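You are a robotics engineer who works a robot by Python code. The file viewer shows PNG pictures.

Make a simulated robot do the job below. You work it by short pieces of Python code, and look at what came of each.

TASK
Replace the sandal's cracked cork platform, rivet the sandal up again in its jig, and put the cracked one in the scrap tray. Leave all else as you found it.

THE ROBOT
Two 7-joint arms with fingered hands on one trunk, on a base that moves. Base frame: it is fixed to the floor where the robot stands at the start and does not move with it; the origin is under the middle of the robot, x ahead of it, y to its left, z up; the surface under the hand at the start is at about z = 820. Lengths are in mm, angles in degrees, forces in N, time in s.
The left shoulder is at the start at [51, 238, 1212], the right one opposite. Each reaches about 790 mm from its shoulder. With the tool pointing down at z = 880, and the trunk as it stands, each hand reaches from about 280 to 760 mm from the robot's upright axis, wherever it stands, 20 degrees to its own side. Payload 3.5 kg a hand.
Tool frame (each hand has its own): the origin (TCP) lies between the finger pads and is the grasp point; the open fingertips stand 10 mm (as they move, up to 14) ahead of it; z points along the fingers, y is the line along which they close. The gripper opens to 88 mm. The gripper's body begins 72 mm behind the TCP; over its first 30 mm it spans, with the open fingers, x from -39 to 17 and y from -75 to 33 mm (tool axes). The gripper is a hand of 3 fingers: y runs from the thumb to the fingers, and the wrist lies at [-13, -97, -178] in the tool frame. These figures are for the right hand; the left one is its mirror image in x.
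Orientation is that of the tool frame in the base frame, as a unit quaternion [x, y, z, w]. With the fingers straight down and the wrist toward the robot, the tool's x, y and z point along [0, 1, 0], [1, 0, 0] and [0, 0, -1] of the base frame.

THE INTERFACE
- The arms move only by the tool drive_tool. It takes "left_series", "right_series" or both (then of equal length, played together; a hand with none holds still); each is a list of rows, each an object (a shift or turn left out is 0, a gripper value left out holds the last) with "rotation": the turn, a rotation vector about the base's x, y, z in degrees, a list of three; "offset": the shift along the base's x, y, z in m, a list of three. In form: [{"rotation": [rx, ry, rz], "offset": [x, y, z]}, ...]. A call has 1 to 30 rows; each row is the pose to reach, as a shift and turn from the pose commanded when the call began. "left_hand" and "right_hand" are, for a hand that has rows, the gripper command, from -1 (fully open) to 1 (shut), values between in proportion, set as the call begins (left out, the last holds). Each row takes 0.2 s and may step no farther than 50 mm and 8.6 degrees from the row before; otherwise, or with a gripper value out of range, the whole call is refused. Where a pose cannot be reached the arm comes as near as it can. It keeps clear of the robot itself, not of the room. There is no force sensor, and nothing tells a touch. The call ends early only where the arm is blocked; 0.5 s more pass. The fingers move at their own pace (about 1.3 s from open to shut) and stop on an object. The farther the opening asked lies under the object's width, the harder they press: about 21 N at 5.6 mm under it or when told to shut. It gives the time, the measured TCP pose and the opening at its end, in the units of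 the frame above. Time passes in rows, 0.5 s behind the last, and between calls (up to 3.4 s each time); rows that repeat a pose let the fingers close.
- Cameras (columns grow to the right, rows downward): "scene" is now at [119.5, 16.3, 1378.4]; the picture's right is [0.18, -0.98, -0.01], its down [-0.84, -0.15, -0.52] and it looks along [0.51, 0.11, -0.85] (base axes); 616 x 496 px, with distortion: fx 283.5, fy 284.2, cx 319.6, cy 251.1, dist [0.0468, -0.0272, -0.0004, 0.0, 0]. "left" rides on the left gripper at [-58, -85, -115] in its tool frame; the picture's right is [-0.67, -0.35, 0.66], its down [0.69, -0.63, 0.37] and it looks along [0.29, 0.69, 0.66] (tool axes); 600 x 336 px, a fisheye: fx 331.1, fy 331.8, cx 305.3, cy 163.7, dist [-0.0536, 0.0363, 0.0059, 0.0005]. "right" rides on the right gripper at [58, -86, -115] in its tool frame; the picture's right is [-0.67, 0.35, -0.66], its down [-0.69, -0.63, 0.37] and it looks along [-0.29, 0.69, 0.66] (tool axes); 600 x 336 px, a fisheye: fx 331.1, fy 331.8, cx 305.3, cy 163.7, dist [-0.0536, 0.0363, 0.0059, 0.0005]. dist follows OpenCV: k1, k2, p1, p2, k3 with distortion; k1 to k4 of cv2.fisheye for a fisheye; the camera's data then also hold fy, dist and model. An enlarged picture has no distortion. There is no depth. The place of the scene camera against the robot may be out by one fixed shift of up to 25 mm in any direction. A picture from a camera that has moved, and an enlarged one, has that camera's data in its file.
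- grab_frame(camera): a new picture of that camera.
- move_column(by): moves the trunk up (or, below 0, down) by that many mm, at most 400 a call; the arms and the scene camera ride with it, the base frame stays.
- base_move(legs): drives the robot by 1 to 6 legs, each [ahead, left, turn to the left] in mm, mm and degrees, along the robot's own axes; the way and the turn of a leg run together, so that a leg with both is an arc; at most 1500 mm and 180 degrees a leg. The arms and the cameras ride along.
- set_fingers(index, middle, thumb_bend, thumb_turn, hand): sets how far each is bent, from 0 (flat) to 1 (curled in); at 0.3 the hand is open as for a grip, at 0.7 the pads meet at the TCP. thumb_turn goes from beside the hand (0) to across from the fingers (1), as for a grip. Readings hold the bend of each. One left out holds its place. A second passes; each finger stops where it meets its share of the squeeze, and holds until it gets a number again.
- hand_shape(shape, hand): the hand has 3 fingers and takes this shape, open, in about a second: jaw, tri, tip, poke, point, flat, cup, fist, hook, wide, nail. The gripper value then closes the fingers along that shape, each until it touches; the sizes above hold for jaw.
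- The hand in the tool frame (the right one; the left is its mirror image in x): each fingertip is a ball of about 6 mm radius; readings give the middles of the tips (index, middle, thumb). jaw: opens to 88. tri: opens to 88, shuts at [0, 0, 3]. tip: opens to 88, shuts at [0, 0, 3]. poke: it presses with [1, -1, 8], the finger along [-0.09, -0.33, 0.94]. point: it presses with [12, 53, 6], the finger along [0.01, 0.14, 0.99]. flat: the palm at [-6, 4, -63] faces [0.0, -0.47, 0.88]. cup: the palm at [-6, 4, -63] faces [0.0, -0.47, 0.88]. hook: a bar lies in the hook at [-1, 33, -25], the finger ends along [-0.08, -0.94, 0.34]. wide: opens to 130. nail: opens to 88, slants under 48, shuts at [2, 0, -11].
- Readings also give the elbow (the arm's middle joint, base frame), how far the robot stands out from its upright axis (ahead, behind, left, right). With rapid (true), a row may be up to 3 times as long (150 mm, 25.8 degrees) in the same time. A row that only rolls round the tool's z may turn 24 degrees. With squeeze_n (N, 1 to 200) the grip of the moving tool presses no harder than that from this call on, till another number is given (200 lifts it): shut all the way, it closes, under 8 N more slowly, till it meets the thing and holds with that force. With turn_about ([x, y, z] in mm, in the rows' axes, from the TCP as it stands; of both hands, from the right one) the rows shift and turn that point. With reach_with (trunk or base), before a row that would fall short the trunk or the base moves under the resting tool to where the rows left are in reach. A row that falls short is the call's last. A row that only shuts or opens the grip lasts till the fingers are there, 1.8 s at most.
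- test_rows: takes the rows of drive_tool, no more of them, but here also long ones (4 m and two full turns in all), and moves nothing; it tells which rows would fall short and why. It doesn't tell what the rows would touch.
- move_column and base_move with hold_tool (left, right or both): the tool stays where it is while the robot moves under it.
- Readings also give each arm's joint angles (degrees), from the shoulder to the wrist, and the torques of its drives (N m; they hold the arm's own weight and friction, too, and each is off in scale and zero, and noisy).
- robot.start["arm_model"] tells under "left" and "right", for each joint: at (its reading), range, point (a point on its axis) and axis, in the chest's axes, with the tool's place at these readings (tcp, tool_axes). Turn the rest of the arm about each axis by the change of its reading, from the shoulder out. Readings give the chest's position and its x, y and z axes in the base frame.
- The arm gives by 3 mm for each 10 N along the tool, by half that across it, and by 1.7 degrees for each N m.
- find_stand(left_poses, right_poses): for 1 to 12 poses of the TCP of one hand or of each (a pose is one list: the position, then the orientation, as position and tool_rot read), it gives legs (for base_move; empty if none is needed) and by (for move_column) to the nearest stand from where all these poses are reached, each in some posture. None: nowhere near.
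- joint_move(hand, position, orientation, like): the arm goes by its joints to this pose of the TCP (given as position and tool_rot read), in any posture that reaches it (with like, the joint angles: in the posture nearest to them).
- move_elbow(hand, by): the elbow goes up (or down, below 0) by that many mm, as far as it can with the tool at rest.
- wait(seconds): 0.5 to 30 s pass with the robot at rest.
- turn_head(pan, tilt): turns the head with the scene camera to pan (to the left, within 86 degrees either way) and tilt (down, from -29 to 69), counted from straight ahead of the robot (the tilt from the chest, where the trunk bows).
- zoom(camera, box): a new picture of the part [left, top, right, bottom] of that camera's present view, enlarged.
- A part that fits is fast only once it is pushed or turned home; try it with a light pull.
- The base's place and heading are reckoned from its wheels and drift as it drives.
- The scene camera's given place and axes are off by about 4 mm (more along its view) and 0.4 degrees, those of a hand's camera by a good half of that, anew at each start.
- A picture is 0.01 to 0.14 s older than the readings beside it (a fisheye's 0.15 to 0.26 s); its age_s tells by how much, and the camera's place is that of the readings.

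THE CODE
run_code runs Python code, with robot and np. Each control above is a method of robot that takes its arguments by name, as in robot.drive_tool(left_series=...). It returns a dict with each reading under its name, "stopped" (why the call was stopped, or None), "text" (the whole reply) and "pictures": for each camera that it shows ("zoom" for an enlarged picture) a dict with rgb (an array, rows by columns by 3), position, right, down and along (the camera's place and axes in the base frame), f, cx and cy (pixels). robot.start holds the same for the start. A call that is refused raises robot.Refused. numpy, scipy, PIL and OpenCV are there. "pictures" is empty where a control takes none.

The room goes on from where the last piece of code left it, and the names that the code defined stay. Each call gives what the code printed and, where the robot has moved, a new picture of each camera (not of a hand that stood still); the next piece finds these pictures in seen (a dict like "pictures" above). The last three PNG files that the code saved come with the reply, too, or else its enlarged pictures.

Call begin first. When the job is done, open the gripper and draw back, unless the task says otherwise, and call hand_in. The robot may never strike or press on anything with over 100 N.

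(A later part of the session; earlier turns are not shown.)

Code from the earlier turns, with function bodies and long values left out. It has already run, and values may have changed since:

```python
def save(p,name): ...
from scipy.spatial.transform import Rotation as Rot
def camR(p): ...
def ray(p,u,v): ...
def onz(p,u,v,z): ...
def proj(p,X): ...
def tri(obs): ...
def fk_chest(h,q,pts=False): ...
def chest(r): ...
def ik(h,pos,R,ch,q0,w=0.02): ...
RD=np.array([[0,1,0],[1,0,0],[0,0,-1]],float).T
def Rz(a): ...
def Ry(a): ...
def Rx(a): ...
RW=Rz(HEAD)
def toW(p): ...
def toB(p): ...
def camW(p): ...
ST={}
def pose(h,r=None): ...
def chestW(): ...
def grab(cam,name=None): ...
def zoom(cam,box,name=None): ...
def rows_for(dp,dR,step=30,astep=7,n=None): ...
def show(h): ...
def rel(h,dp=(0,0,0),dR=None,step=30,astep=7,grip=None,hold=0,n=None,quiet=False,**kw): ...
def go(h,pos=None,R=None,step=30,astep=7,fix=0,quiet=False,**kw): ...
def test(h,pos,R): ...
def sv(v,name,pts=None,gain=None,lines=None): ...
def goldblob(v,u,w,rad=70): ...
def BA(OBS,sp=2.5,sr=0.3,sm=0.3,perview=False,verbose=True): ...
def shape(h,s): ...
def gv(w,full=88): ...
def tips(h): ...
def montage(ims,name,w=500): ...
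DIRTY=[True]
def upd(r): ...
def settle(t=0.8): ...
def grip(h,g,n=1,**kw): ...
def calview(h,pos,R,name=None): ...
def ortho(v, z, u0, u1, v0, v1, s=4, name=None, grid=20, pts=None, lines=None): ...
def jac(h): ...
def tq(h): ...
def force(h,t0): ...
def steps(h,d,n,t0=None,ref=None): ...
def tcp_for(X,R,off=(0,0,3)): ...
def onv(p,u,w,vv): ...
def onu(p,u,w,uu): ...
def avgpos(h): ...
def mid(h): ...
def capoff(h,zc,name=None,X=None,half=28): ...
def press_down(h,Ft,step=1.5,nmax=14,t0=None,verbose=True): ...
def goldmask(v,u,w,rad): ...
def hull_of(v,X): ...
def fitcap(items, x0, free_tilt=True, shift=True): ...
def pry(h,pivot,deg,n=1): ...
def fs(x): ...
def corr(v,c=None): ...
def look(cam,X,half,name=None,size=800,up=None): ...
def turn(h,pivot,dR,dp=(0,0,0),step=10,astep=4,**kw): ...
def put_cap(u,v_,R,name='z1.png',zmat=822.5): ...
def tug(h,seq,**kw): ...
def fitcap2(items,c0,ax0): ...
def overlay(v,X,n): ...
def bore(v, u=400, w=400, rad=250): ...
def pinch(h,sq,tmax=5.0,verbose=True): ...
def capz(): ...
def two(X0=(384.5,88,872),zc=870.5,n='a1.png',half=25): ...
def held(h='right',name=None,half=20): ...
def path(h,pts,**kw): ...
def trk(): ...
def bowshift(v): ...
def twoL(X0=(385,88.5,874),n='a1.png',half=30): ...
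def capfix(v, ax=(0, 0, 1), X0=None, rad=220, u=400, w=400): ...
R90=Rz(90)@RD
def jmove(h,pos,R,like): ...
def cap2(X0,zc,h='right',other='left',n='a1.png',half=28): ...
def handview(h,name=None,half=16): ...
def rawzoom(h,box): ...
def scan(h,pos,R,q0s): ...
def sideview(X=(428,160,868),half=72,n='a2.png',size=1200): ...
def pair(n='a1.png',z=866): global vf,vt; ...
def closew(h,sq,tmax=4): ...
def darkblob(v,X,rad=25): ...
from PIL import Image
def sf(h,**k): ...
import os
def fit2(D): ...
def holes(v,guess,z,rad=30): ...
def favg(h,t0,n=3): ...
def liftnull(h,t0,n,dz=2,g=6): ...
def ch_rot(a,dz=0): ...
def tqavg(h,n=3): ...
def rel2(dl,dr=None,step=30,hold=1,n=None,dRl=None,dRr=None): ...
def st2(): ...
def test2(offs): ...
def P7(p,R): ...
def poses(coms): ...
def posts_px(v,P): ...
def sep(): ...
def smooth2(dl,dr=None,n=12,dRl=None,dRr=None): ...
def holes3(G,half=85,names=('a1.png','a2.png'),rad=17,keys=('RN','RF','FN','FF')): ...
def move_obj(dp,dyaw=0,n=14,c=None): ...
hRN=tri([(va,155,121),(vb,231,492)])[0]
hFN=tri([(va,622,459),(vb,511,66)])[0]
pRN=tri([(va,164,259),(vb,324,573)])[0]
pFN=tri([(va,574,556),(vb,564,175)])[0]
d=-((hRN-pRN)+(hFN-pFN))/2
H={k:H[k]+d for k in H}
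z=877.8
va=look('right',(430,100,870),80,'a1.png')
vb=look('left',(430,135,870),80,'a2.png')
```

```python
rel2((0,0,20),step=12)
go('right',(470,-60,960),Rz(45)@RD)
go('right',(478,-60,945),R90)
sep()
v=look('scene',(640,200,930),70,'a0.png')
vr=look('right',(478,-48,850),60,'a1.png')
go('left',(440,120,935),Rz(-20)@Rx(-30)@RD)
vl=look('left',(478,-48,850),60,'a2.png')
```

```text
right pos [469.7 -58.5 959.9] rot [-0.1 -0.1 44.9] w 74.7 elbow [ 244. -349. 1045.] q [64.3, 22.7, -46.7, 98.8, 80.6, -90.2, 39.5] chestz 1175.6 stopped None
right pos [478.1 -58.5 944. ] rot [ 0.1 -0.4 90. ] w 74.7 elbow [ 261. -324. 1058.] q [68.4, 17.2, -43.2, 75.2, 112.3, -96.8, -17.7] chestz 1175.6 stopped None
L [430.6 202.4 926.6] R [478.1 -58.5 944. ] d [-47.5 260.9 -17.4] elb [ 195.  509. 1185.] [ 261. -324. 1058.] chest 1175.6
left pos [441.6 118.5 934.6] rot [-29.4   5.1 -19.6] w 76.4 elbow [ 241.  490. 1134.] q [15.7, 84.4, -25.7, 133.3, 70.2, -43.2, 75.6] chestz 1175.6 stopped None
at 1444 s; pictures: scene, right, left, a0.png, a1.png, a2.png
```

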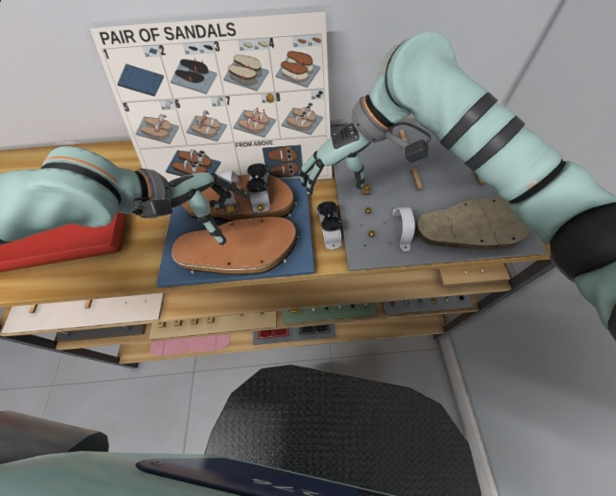

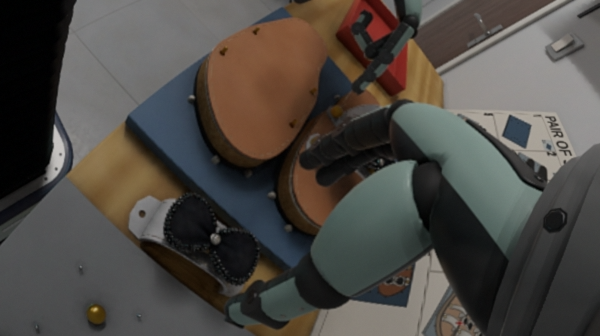

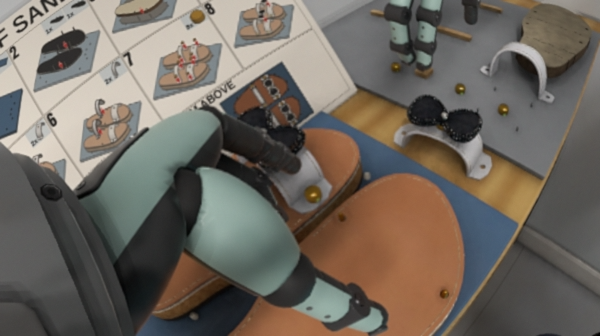

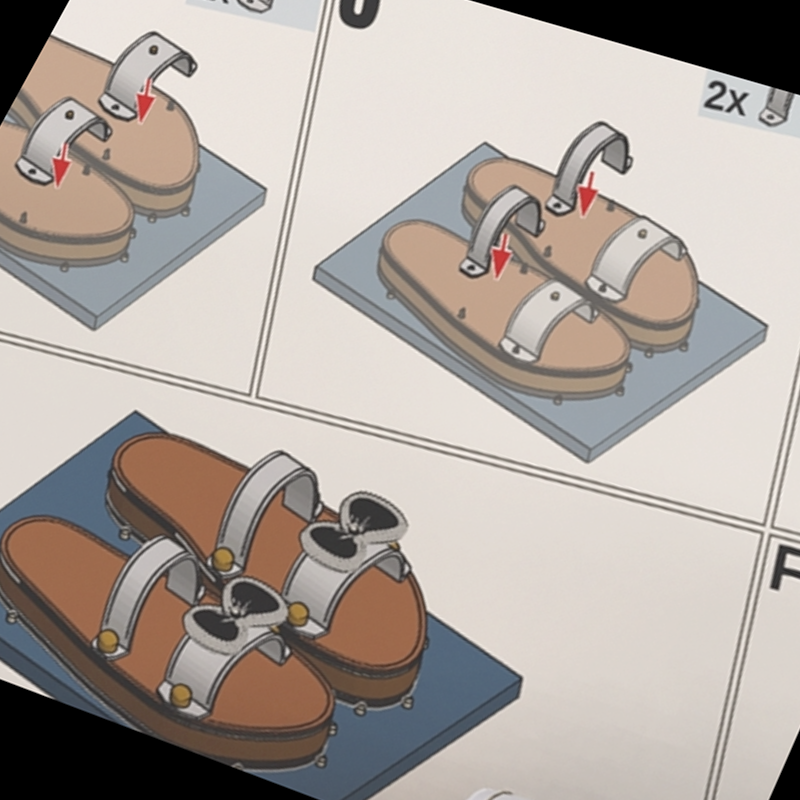

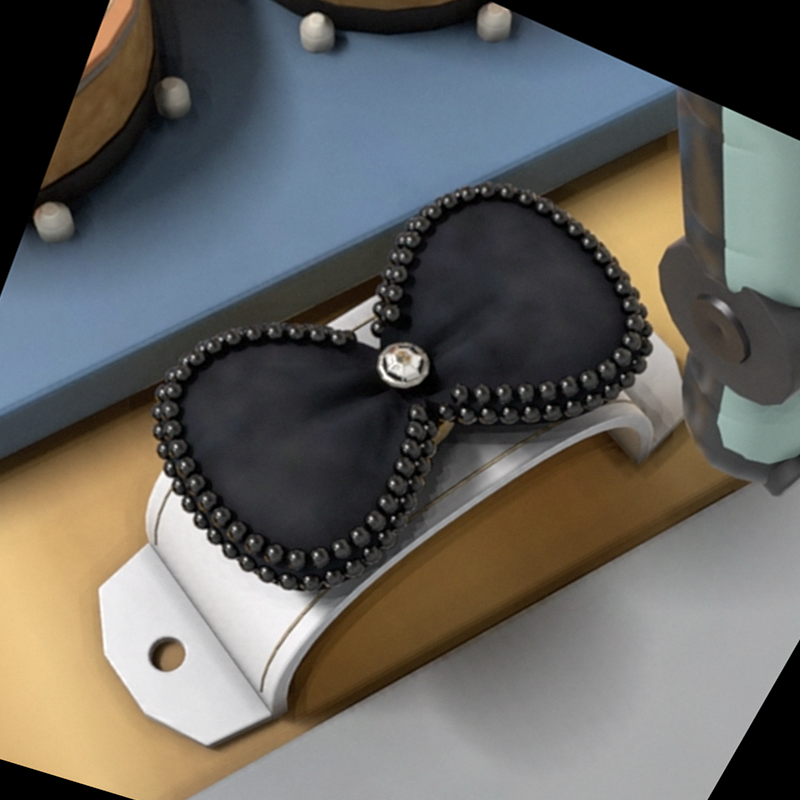

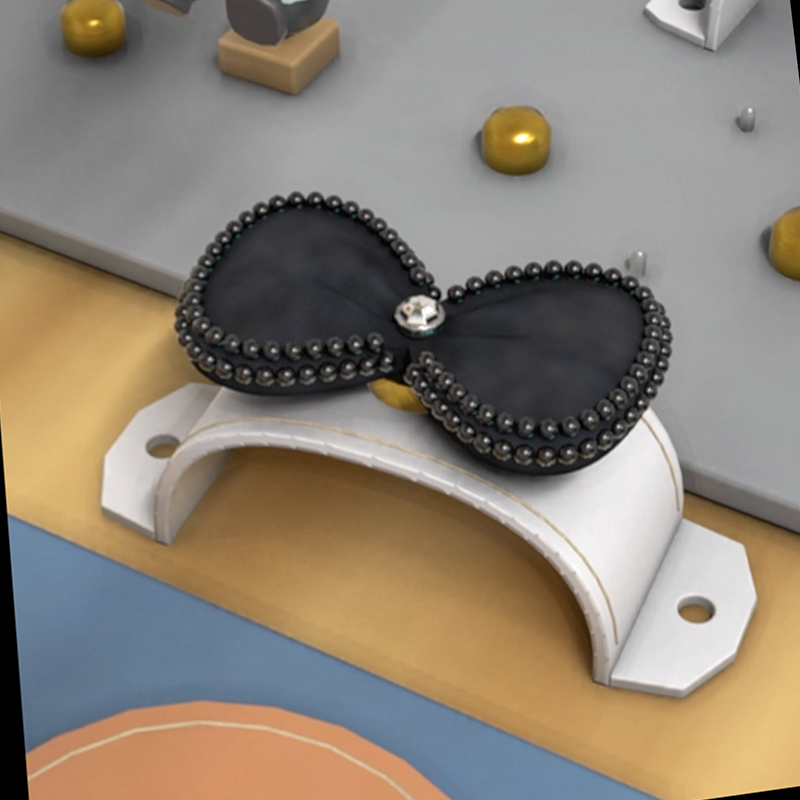

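```python
print(tri([(vr,167,654),(vl,696,608)]), tri([(vr,404,362),(vl,420,310)]), onz(vl,163,447,822.5))
ortho(vr,865,430,530,-85,-15,s=7,name='b0.png',grid=10); ortho(vl,865,430,530,-85,-15,s=7,name='b1.png',grid=10)
a=Image.open('b0.png'); b=Image.open('b1.png'); M=Image.new('RGB',(a.width*2,a.height)); M.paste(a,(0,0)); M.paste(b,(a.width,0)); M.save('a0.png'); os.remove('b0.png'); os.remove('b1.png')
```

```text
(array([430.77, -55.71, 821.68]), array([0.48, 0.48])) (array([476.67, -50.86, 866.4 ]), array([0.51, 0.51])) [521.01 -44.69 822.5 ]
at 1444 s; pictures: a0.png
```

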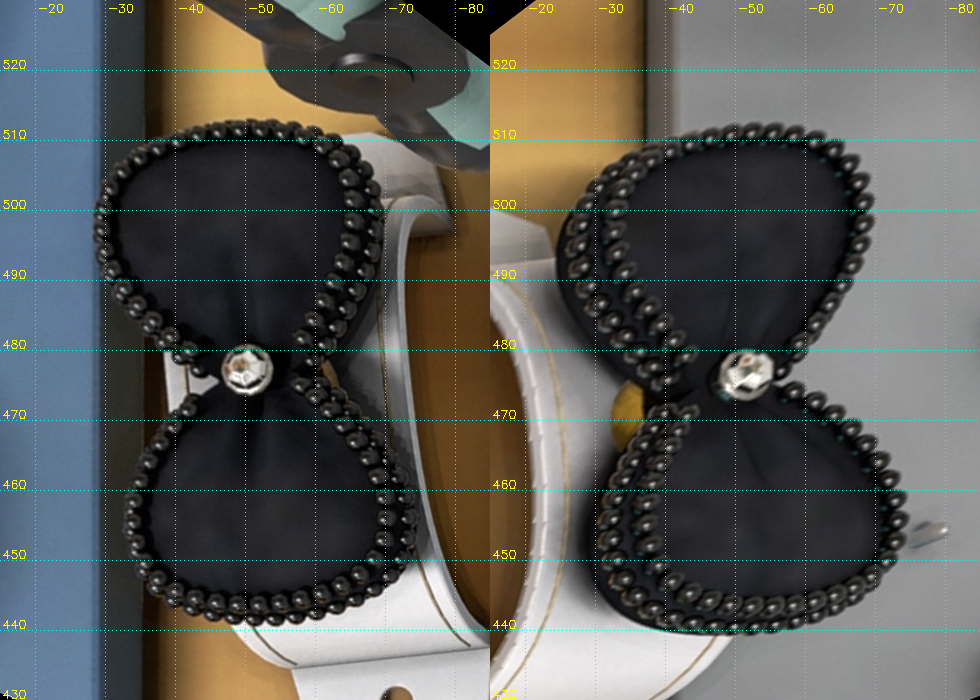

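```python
RB=Rz(7)@RD
go('right',(477,-50,925),Rz(48)@RD); 
grip('right',gv(82),squeeze_n=10)
go('right',(476.7,-49.5,890),RB,step=15,fix=1)
go('right',(476.7,-49.5,862),RB,step=6,fix=2)
print(tips('right').round(1))
vl=look('left',(477,-50,850),60,'a0.png')
closew('right',3)
print(tips('right').round(1))
vl=look('left',(477,-50,850),60,'a1.png')
rel('right',(0,0,6),step=2,hold=1); DIRTY[0]=False
vl=look('left',(477,-50,850),60,'a2.png')
print(ST['right_gripper_width'],ST['right_fingertips'])
```

```text
right pos [477.7 -49.5 926.2] rot [-0.3  0.2 47.8] w 74.7 elbow [ 237. -343. 1030.] q [62.4, 20.4, -48.6, 94.0, 78.0, -85.3, 32.1] chestz 1174.4 stopped None
grip -0.864 w 78.6 [0.33, 0.33, 0.34, 0.98] [[5.2, 47.3, 2.7], [-9.1, 44.8, 2.7], [0.6, -48.0, 2.1]] [477.9 -50.4 924.8]
right pos [476.5 -48.3 890. ] rot [-0.2 -0.   7.2] w 78.6 elbow [ 231. -305.  996.] q [57.3, 12.8, -53.1, 96.7, 53.6, -103.3, 83.2] chestz 1174.4 stopped None
right pos [478.3 -50.2 861.7] rot [-0.3  0.2  6.7] w 78.6 elbow [ 221. -309.  986.] q [55.2, 12.9, -55.2, 94.4, 49.7, -98.6, 81.8] chestz 1174.4 stopped None
[[524.7 -39.5 858.8]
 [526.  -53.8 858.8]
 [430.6 -55.3 859.8]]
close [64.6, 65.0] [[4.8, 38.8, 2.8], [-9.1, 38.3, 2.5], [0.2, -38.6, 2.9]]
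[[516.2 -40.7 858.8]
 [517.4 -54.6 859.2]
 [439.9 -54.4 859. ]]
right pos [476.2 -49.8 868.8] rot [-0.3  0.2  6.7] w 65.0 elbow [ 222. -309.  990.] q [55.4, 13.0, -54.6, 95.2, 50.5, -99.9, 82.1] chestz 1174.4 stopped None
65.0 [[4.8, 38.8, 2.8], [-9.1, 38.3, 2.5], [0.2, -38.6, 2.9]]
at 1466 s; pictures: scene, right, a0.png, a1.png, a2.png
```

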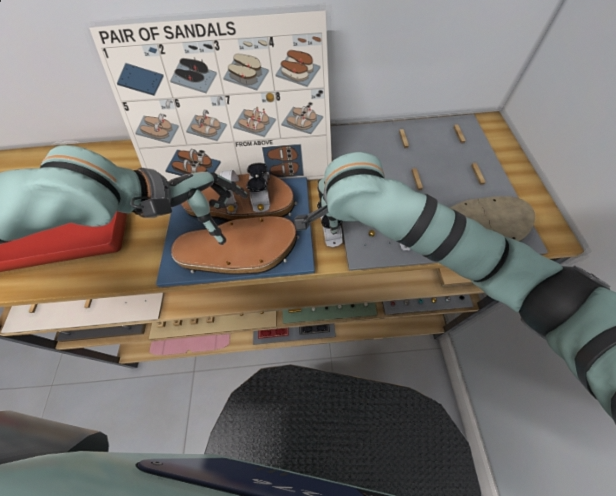

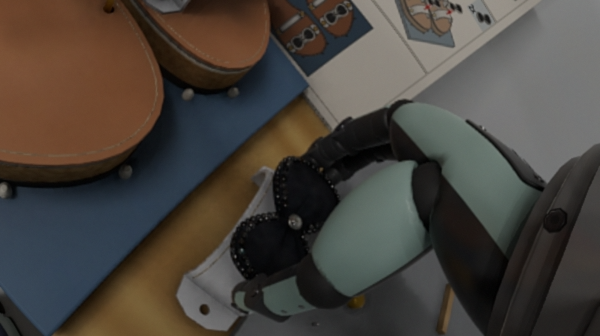

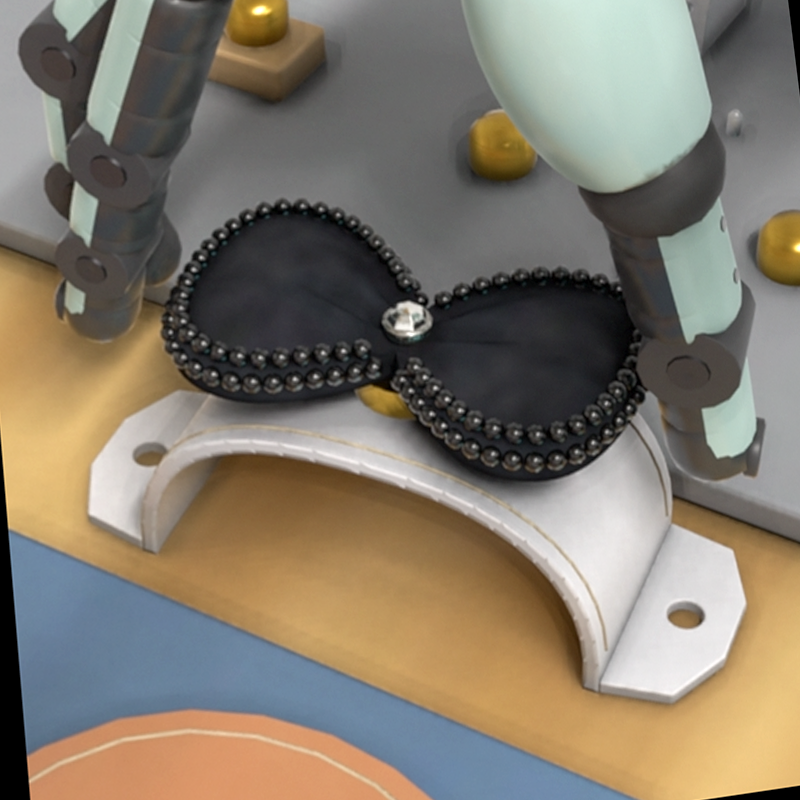

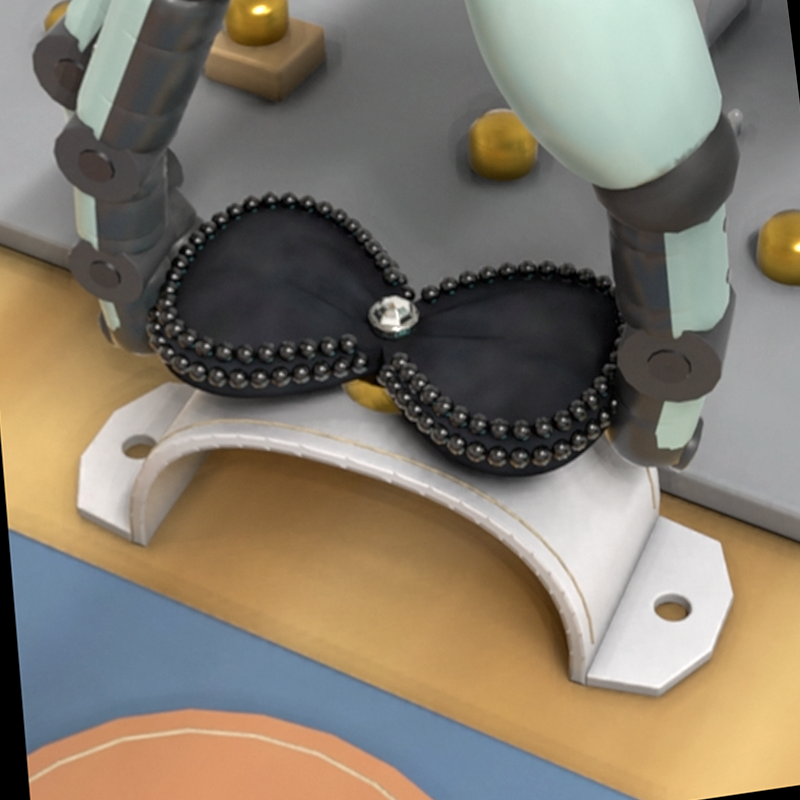

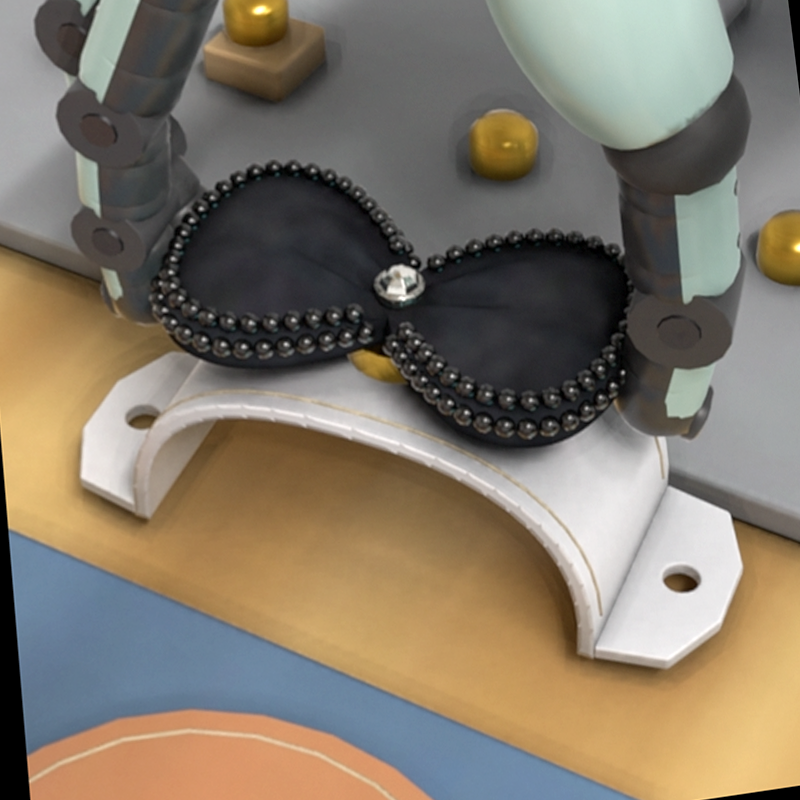

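```python
LV3=Rz(-35)@Rx(-38)@RD
test('left',(440,245,925),LV3)
go('left',(440,245,925),LV3,step=20,astep=5)
def smooth1(h,d,dR=None,n=12,**kw):
    d=np.array(d,float); rv=np.zeros(3) if dR is None else np.degrees(Rot.from_matrix(dR).as_rotvec())
    rows=[dict(offset=[float(x) for x in RW@d*k/1000],rotation=[float(x) for x in RW@rv*k]) for k in [(1-np.cos(np.pi*(i+1)/n))/2 for i in range(n)]]
    r=upd(robot.drive_tool(**{h+'_series':rows},**kw))
    if r['stopped']: print('STOPPED',r['stopped'])
    show(h); return r
smooth1('right',(0,0,57),n=8)
p=pose('right')[0]
smooth1('right',(430.5-p[0],86-p[1],0),Rz(-7),n=16); DIRTY[0]=False
vl=look('left',(431,86,885),65,'a2.png'); vr=look('right',(400,86,880),45,'a1.png')
print(ST['right_gripper_width'],ST['right_fingertips'])
```

```text
every row is in reach
left fingertips at the last pose, as now bent (base frame): [[540.0, 77.0, 924.0], [538.0, 136.0, 952.0], [487.0, 158.0, 925.0]]
left pos [438.3 245.2 926.3] rot [-37.   11.6 -33.9] w 76.4 elbow [ 180.  515. 1155.] q [-14.7, 88.1, -0.3, 109.8, 147.1, -48.5, -9.2] chestz 1173.7 stopped None
right pos [477.  -48.3 924.4] rot [-0.3  0.2  6.7] w 65.0 elbow [ 237. -303. 1005.] q [59.3, 12.1, -49.3, 98.9, 58.9, -110.9, 85.5] chestz 1173.7 stopped None
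right pos [429.9  84.6 924.8] rot [-0.2 -0.3  0.1] w 65.0 elbow [ 272. -206. 1060.] q [74.3, -3.3, -66.1, 88.1, 64.9, -117.6, 116.9] chestz 1176.0 stopped None
65.0 [[4.8, 38.8, 2.8], [-9.1, 38.3, 2.5], [0.2, -38.6, 2.9]]
at 1479 s; pictures: scene, right, left, a2.png, a1.png
```

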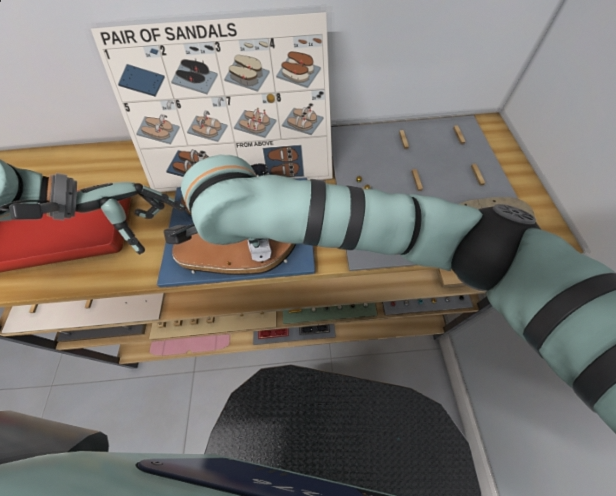

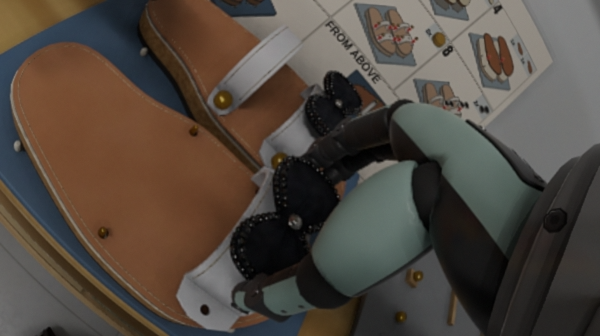

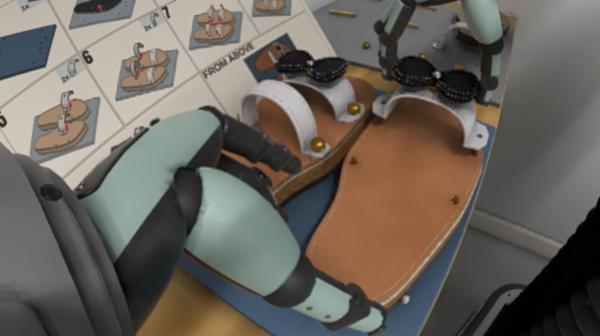

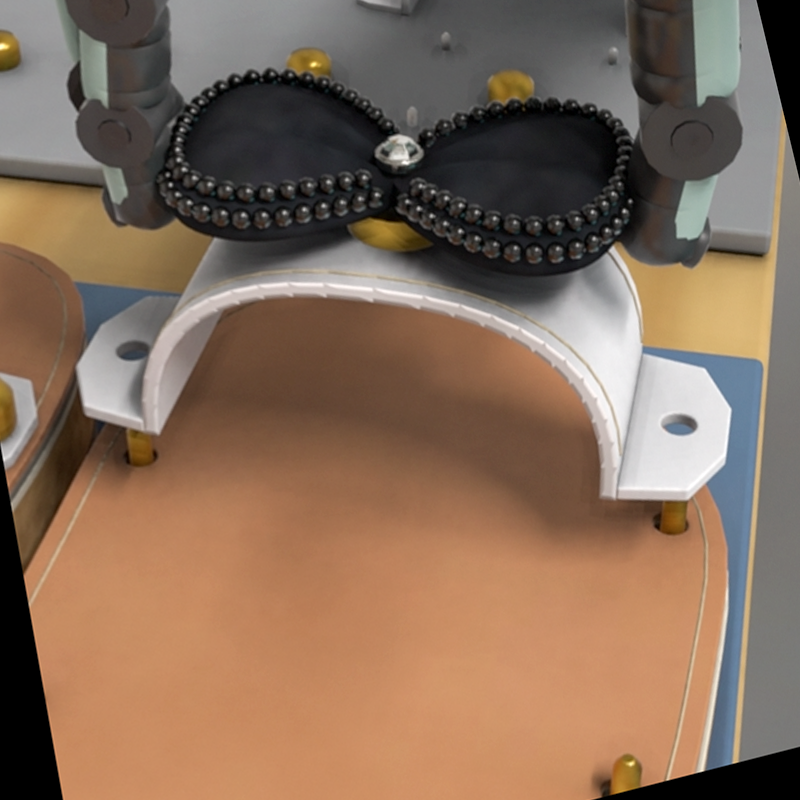

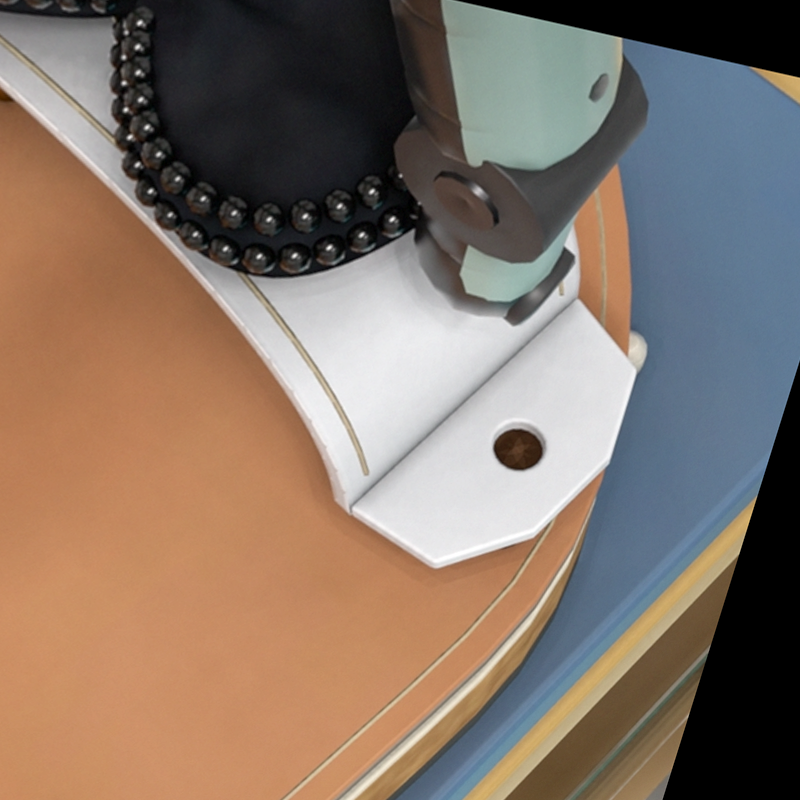

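```python
hN,e=tri([(vr,519,446),(vl,679,424)]); print(hN.round(1),e)
print('far hole',onz(vl,133,350,hN[2]).round(1))
va=look('right',(386,146,872),20,'a1.png'); vb=look('left',(386,146,872),20,'a2.png')
print('FN base',onz(vl,674,528,864.6).round(1),'FF base',onz(vl,141,460,864.6).round(1))
```

```text
[385.8  82.1 883.8] [0.21 0.21]
far hole [478.7  79.5 883.8]
FN base [384.9  84.8 864.6] FF base [477.2  85.2 864.6]
at 1484 s; pictures: a1.png, a2.png
```

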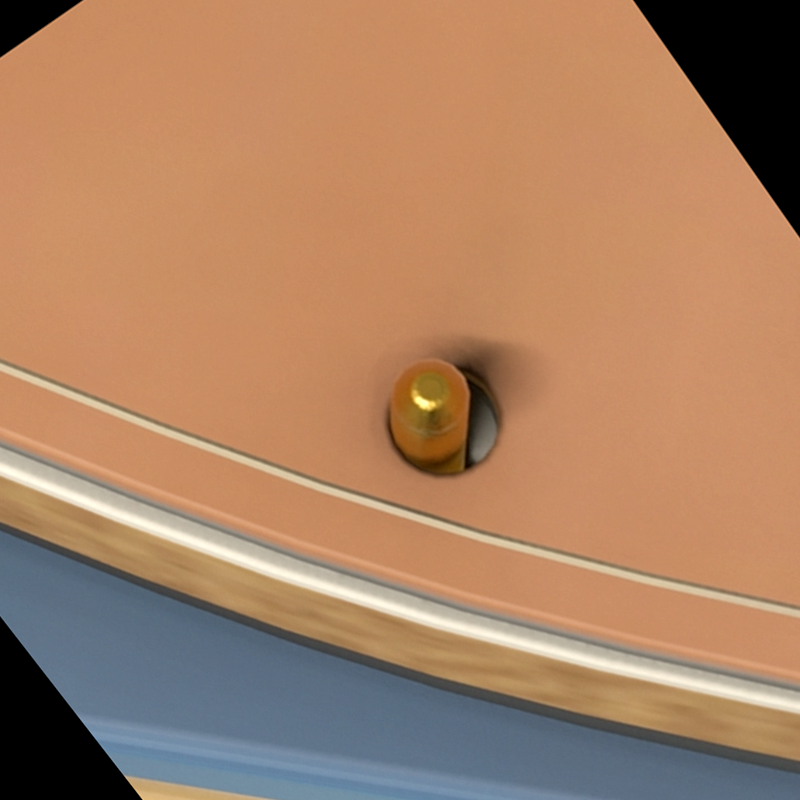

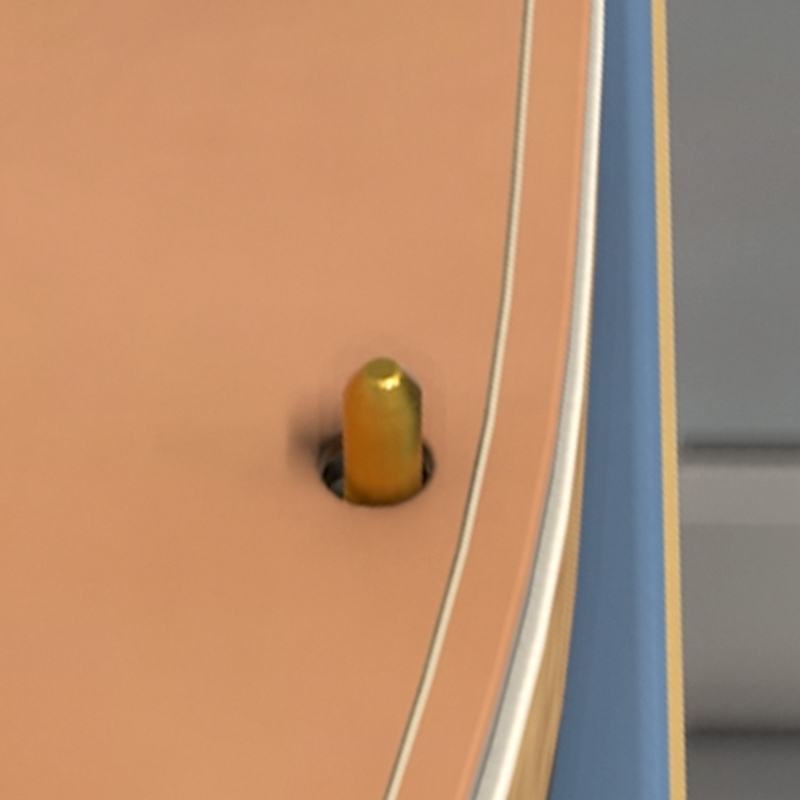

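```python
pRN,e=tri([(va,430,388),(vb,382,369)]); print(pRN.round(1),e)
for z in (883,883.8,884.6,885.4):
    X=onz(vl,133,350,z); print(z,X.round(1),np.linalg.norm(X-hN).round(1))
```

```text
[386.8 144.6 872.8] [0.13 0.13]
883 [479.2  78.4 883. ] 93.4
883.8 [478.7  79.5 883.8] 92.9
884.6 [478.3  80.6 884.6] 92.5
885.4 [477.8  81.7 885.4] 92.0
at 1484 s; pictures: none, as the robot has not moved
```

```python
smooth1('right',(-0.9,3.0,-6.5),Rz(0.7),n=5); DIRTY[0]=False
vl=look('left',(431,85,878),60,'a2.png'); vr=look('right',(388,85,876),22,'a1.png')
print(ST['right_gripper_width'],ST['right_fingertips'])
```

```text
right pos [429.2  86.4 918.9] rot [-0.3 -0.2  0.6] w 65.0 elbow [ 283. -214. 1086.] q [80.3, -1.1, -71.9, 87.7, 68.4, -111.4, 119.7] chestz 1174.6 stopped None
65.0 [[4.8, 38.8, 2.8], [-9.1, 38.3, 2.5], [0.2, -38.6, 2.9]]
at 1490 s; pictures: scene, right, a2.png, a1.png
```

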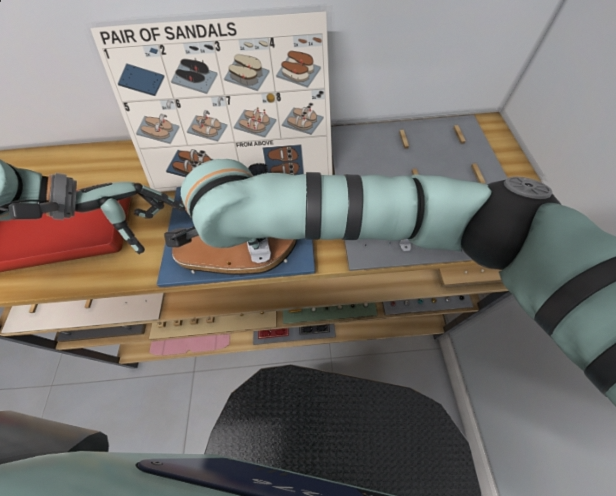

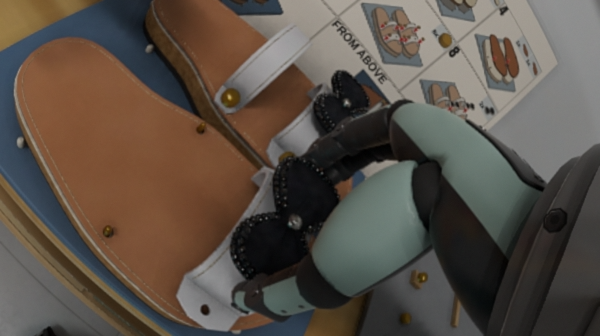

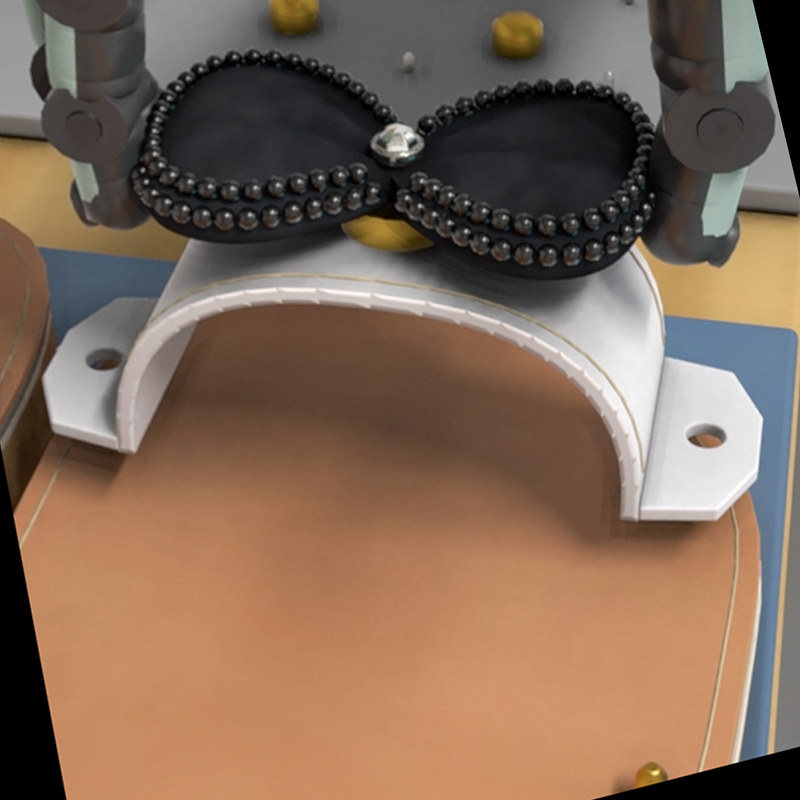

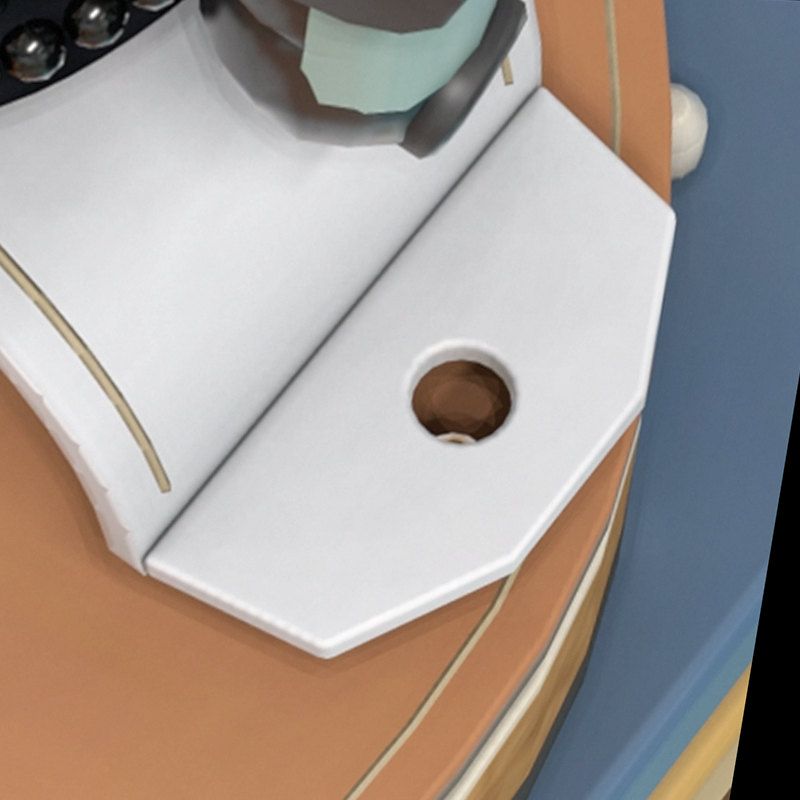

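```python
import inspect
show('right'); show('left')
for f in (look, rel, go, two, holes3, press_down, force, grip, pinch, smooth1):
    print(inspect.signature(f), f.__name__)
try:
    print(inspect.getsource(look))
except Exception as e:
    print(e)
vr=look('right',np.array([385,86,872.]),25,'a.png')
vl=look('left',np.array([430,86,872.]),65,'b.png')
```

```text
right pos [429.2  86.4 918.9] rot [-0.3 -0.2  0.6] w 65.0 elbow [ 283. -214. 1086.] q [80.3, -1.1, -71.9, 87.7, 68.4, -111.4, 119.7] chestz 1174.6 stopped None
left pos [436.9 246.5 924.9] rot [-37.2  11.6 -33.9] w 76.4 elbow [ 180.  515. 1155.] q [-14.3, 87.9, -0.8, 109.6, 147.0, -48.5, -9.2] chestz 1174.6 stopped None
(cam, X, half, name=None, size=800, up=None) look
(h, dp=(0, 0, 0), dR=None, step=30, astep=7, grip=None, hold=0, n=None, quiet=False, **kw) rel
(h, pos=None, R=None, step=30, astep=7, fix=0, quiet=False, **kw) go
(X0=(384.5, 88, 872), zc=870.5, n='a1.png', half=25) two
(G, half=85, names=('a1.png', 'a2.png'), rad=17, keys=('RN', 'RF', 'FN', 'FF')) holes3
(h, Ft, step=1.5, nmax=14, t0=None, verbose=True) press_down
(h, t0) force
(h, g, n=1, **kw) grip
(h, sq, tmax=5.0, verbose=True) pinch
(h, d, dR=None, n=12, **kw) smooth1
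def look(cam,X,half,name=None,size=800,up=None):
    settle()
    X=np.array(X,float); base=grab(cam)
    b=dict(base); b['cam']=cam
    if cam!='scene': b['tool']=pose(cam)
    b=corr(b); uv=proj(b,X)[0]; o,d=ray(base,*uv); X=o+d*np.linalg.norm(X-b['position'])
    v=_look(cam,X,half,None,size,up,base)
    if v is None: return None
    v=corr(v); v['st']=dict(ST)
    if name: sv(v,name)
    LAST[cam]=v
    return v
at 1494 s; pictures: a.png, b.png
```

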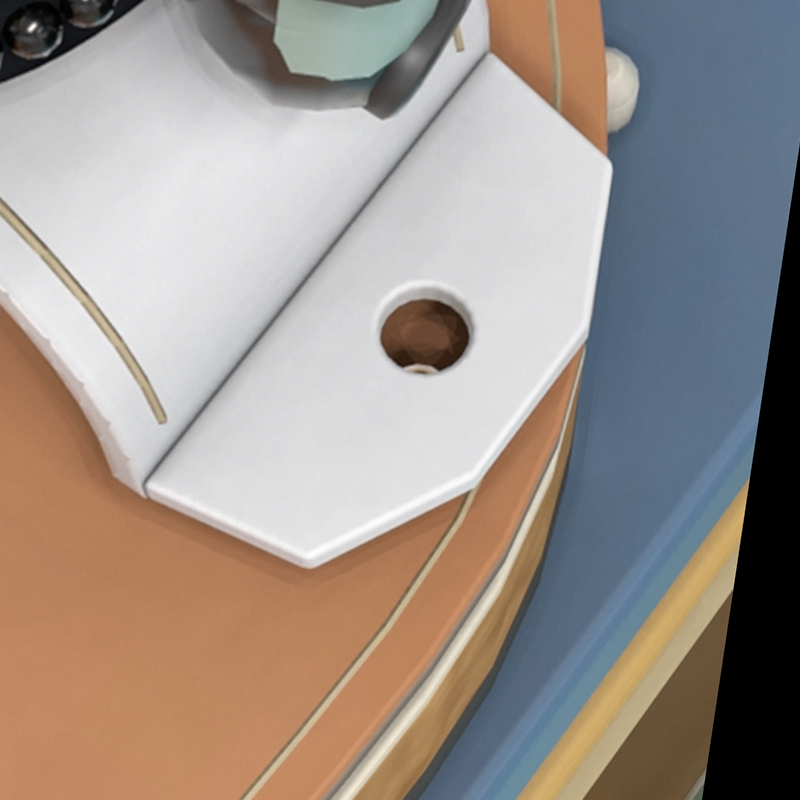

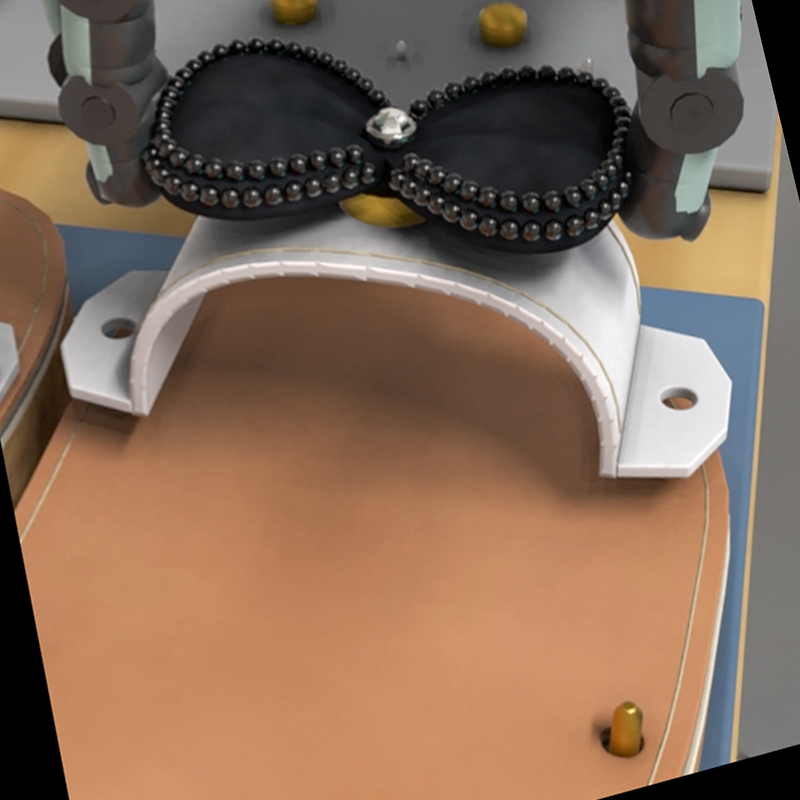

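```python
smooth1('right',[0,0,-4],n=4)
vr=look('right',np.array([385,86,872.]),25,'a.png')
vl=look('left',np.array([430,86,872.]),65,'b.png')
show('right')
```

```text
right pos [428.8  87.6 914.8] rot [-0.2 -0.1  0.4] w 65.0 elbow [ 283. -212. 1082.] q [80.0, -1.3, -72.3, 87.4, 67.9, -110.9, 119.5] chestz 1174.7 stopped None
right pos [428.8  87.6 914.9] rot [-0.2 -0.1  0.4] w 65.0 elbow [ 283. -212. 1082.] q [80.0, -1.3, -72.3, 87.4, 67.9, -110.9, 119.5] chestz 1174.7 stopped None
at 1501 s; pictures: scene, right, a.png, b.png
```

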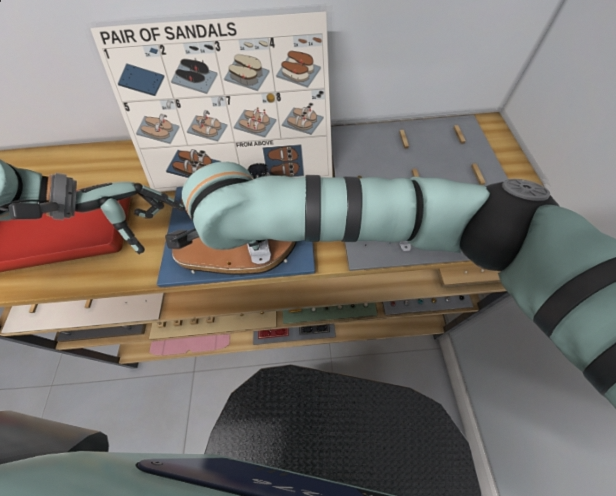

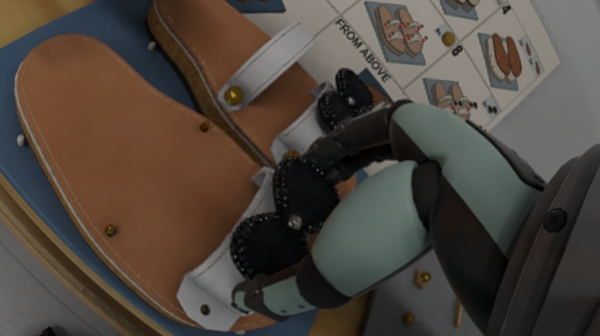

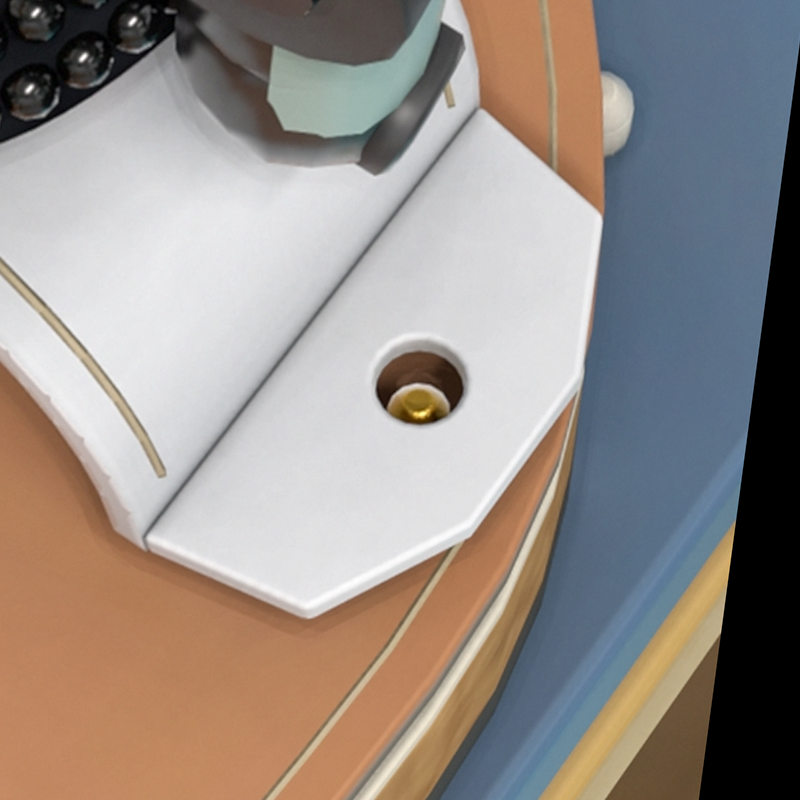

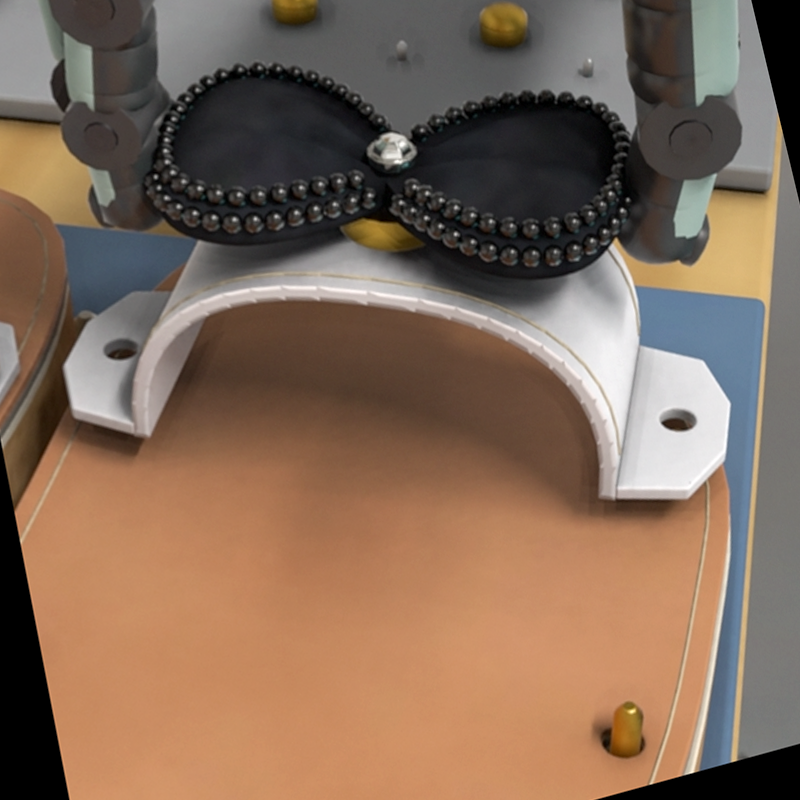

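```python
smooth1('right',[0,0,-3],n=4)
vr=look('right',np.array([385,86,872.]),25,'a.png')
vl=look('left',np.array([430,86,872.]),65,'b.png')
show('right')
```

```text
right pos [428.8  86.2 910.4] rot [-0.3 -0.2  0.6] w 65.0 elbow [ 283. -212. 1080.] q [79.6, -1.3, -72.7, 87.2, 67.2, -110.4, 119.4] chestz 1174.7 stopped None
right pos [428.8  86.4 910.5] rot [-0.2 -0.1  0.6] w 65.0 elbow [ 283. -212. 1080.] q [79.6, -1.3, -72.7, 87.2, 67.2, -110.4, 119.4] chestz 1174.7 stopped None
at 1509 s; pictures: scene, right, a.png, b.png
```

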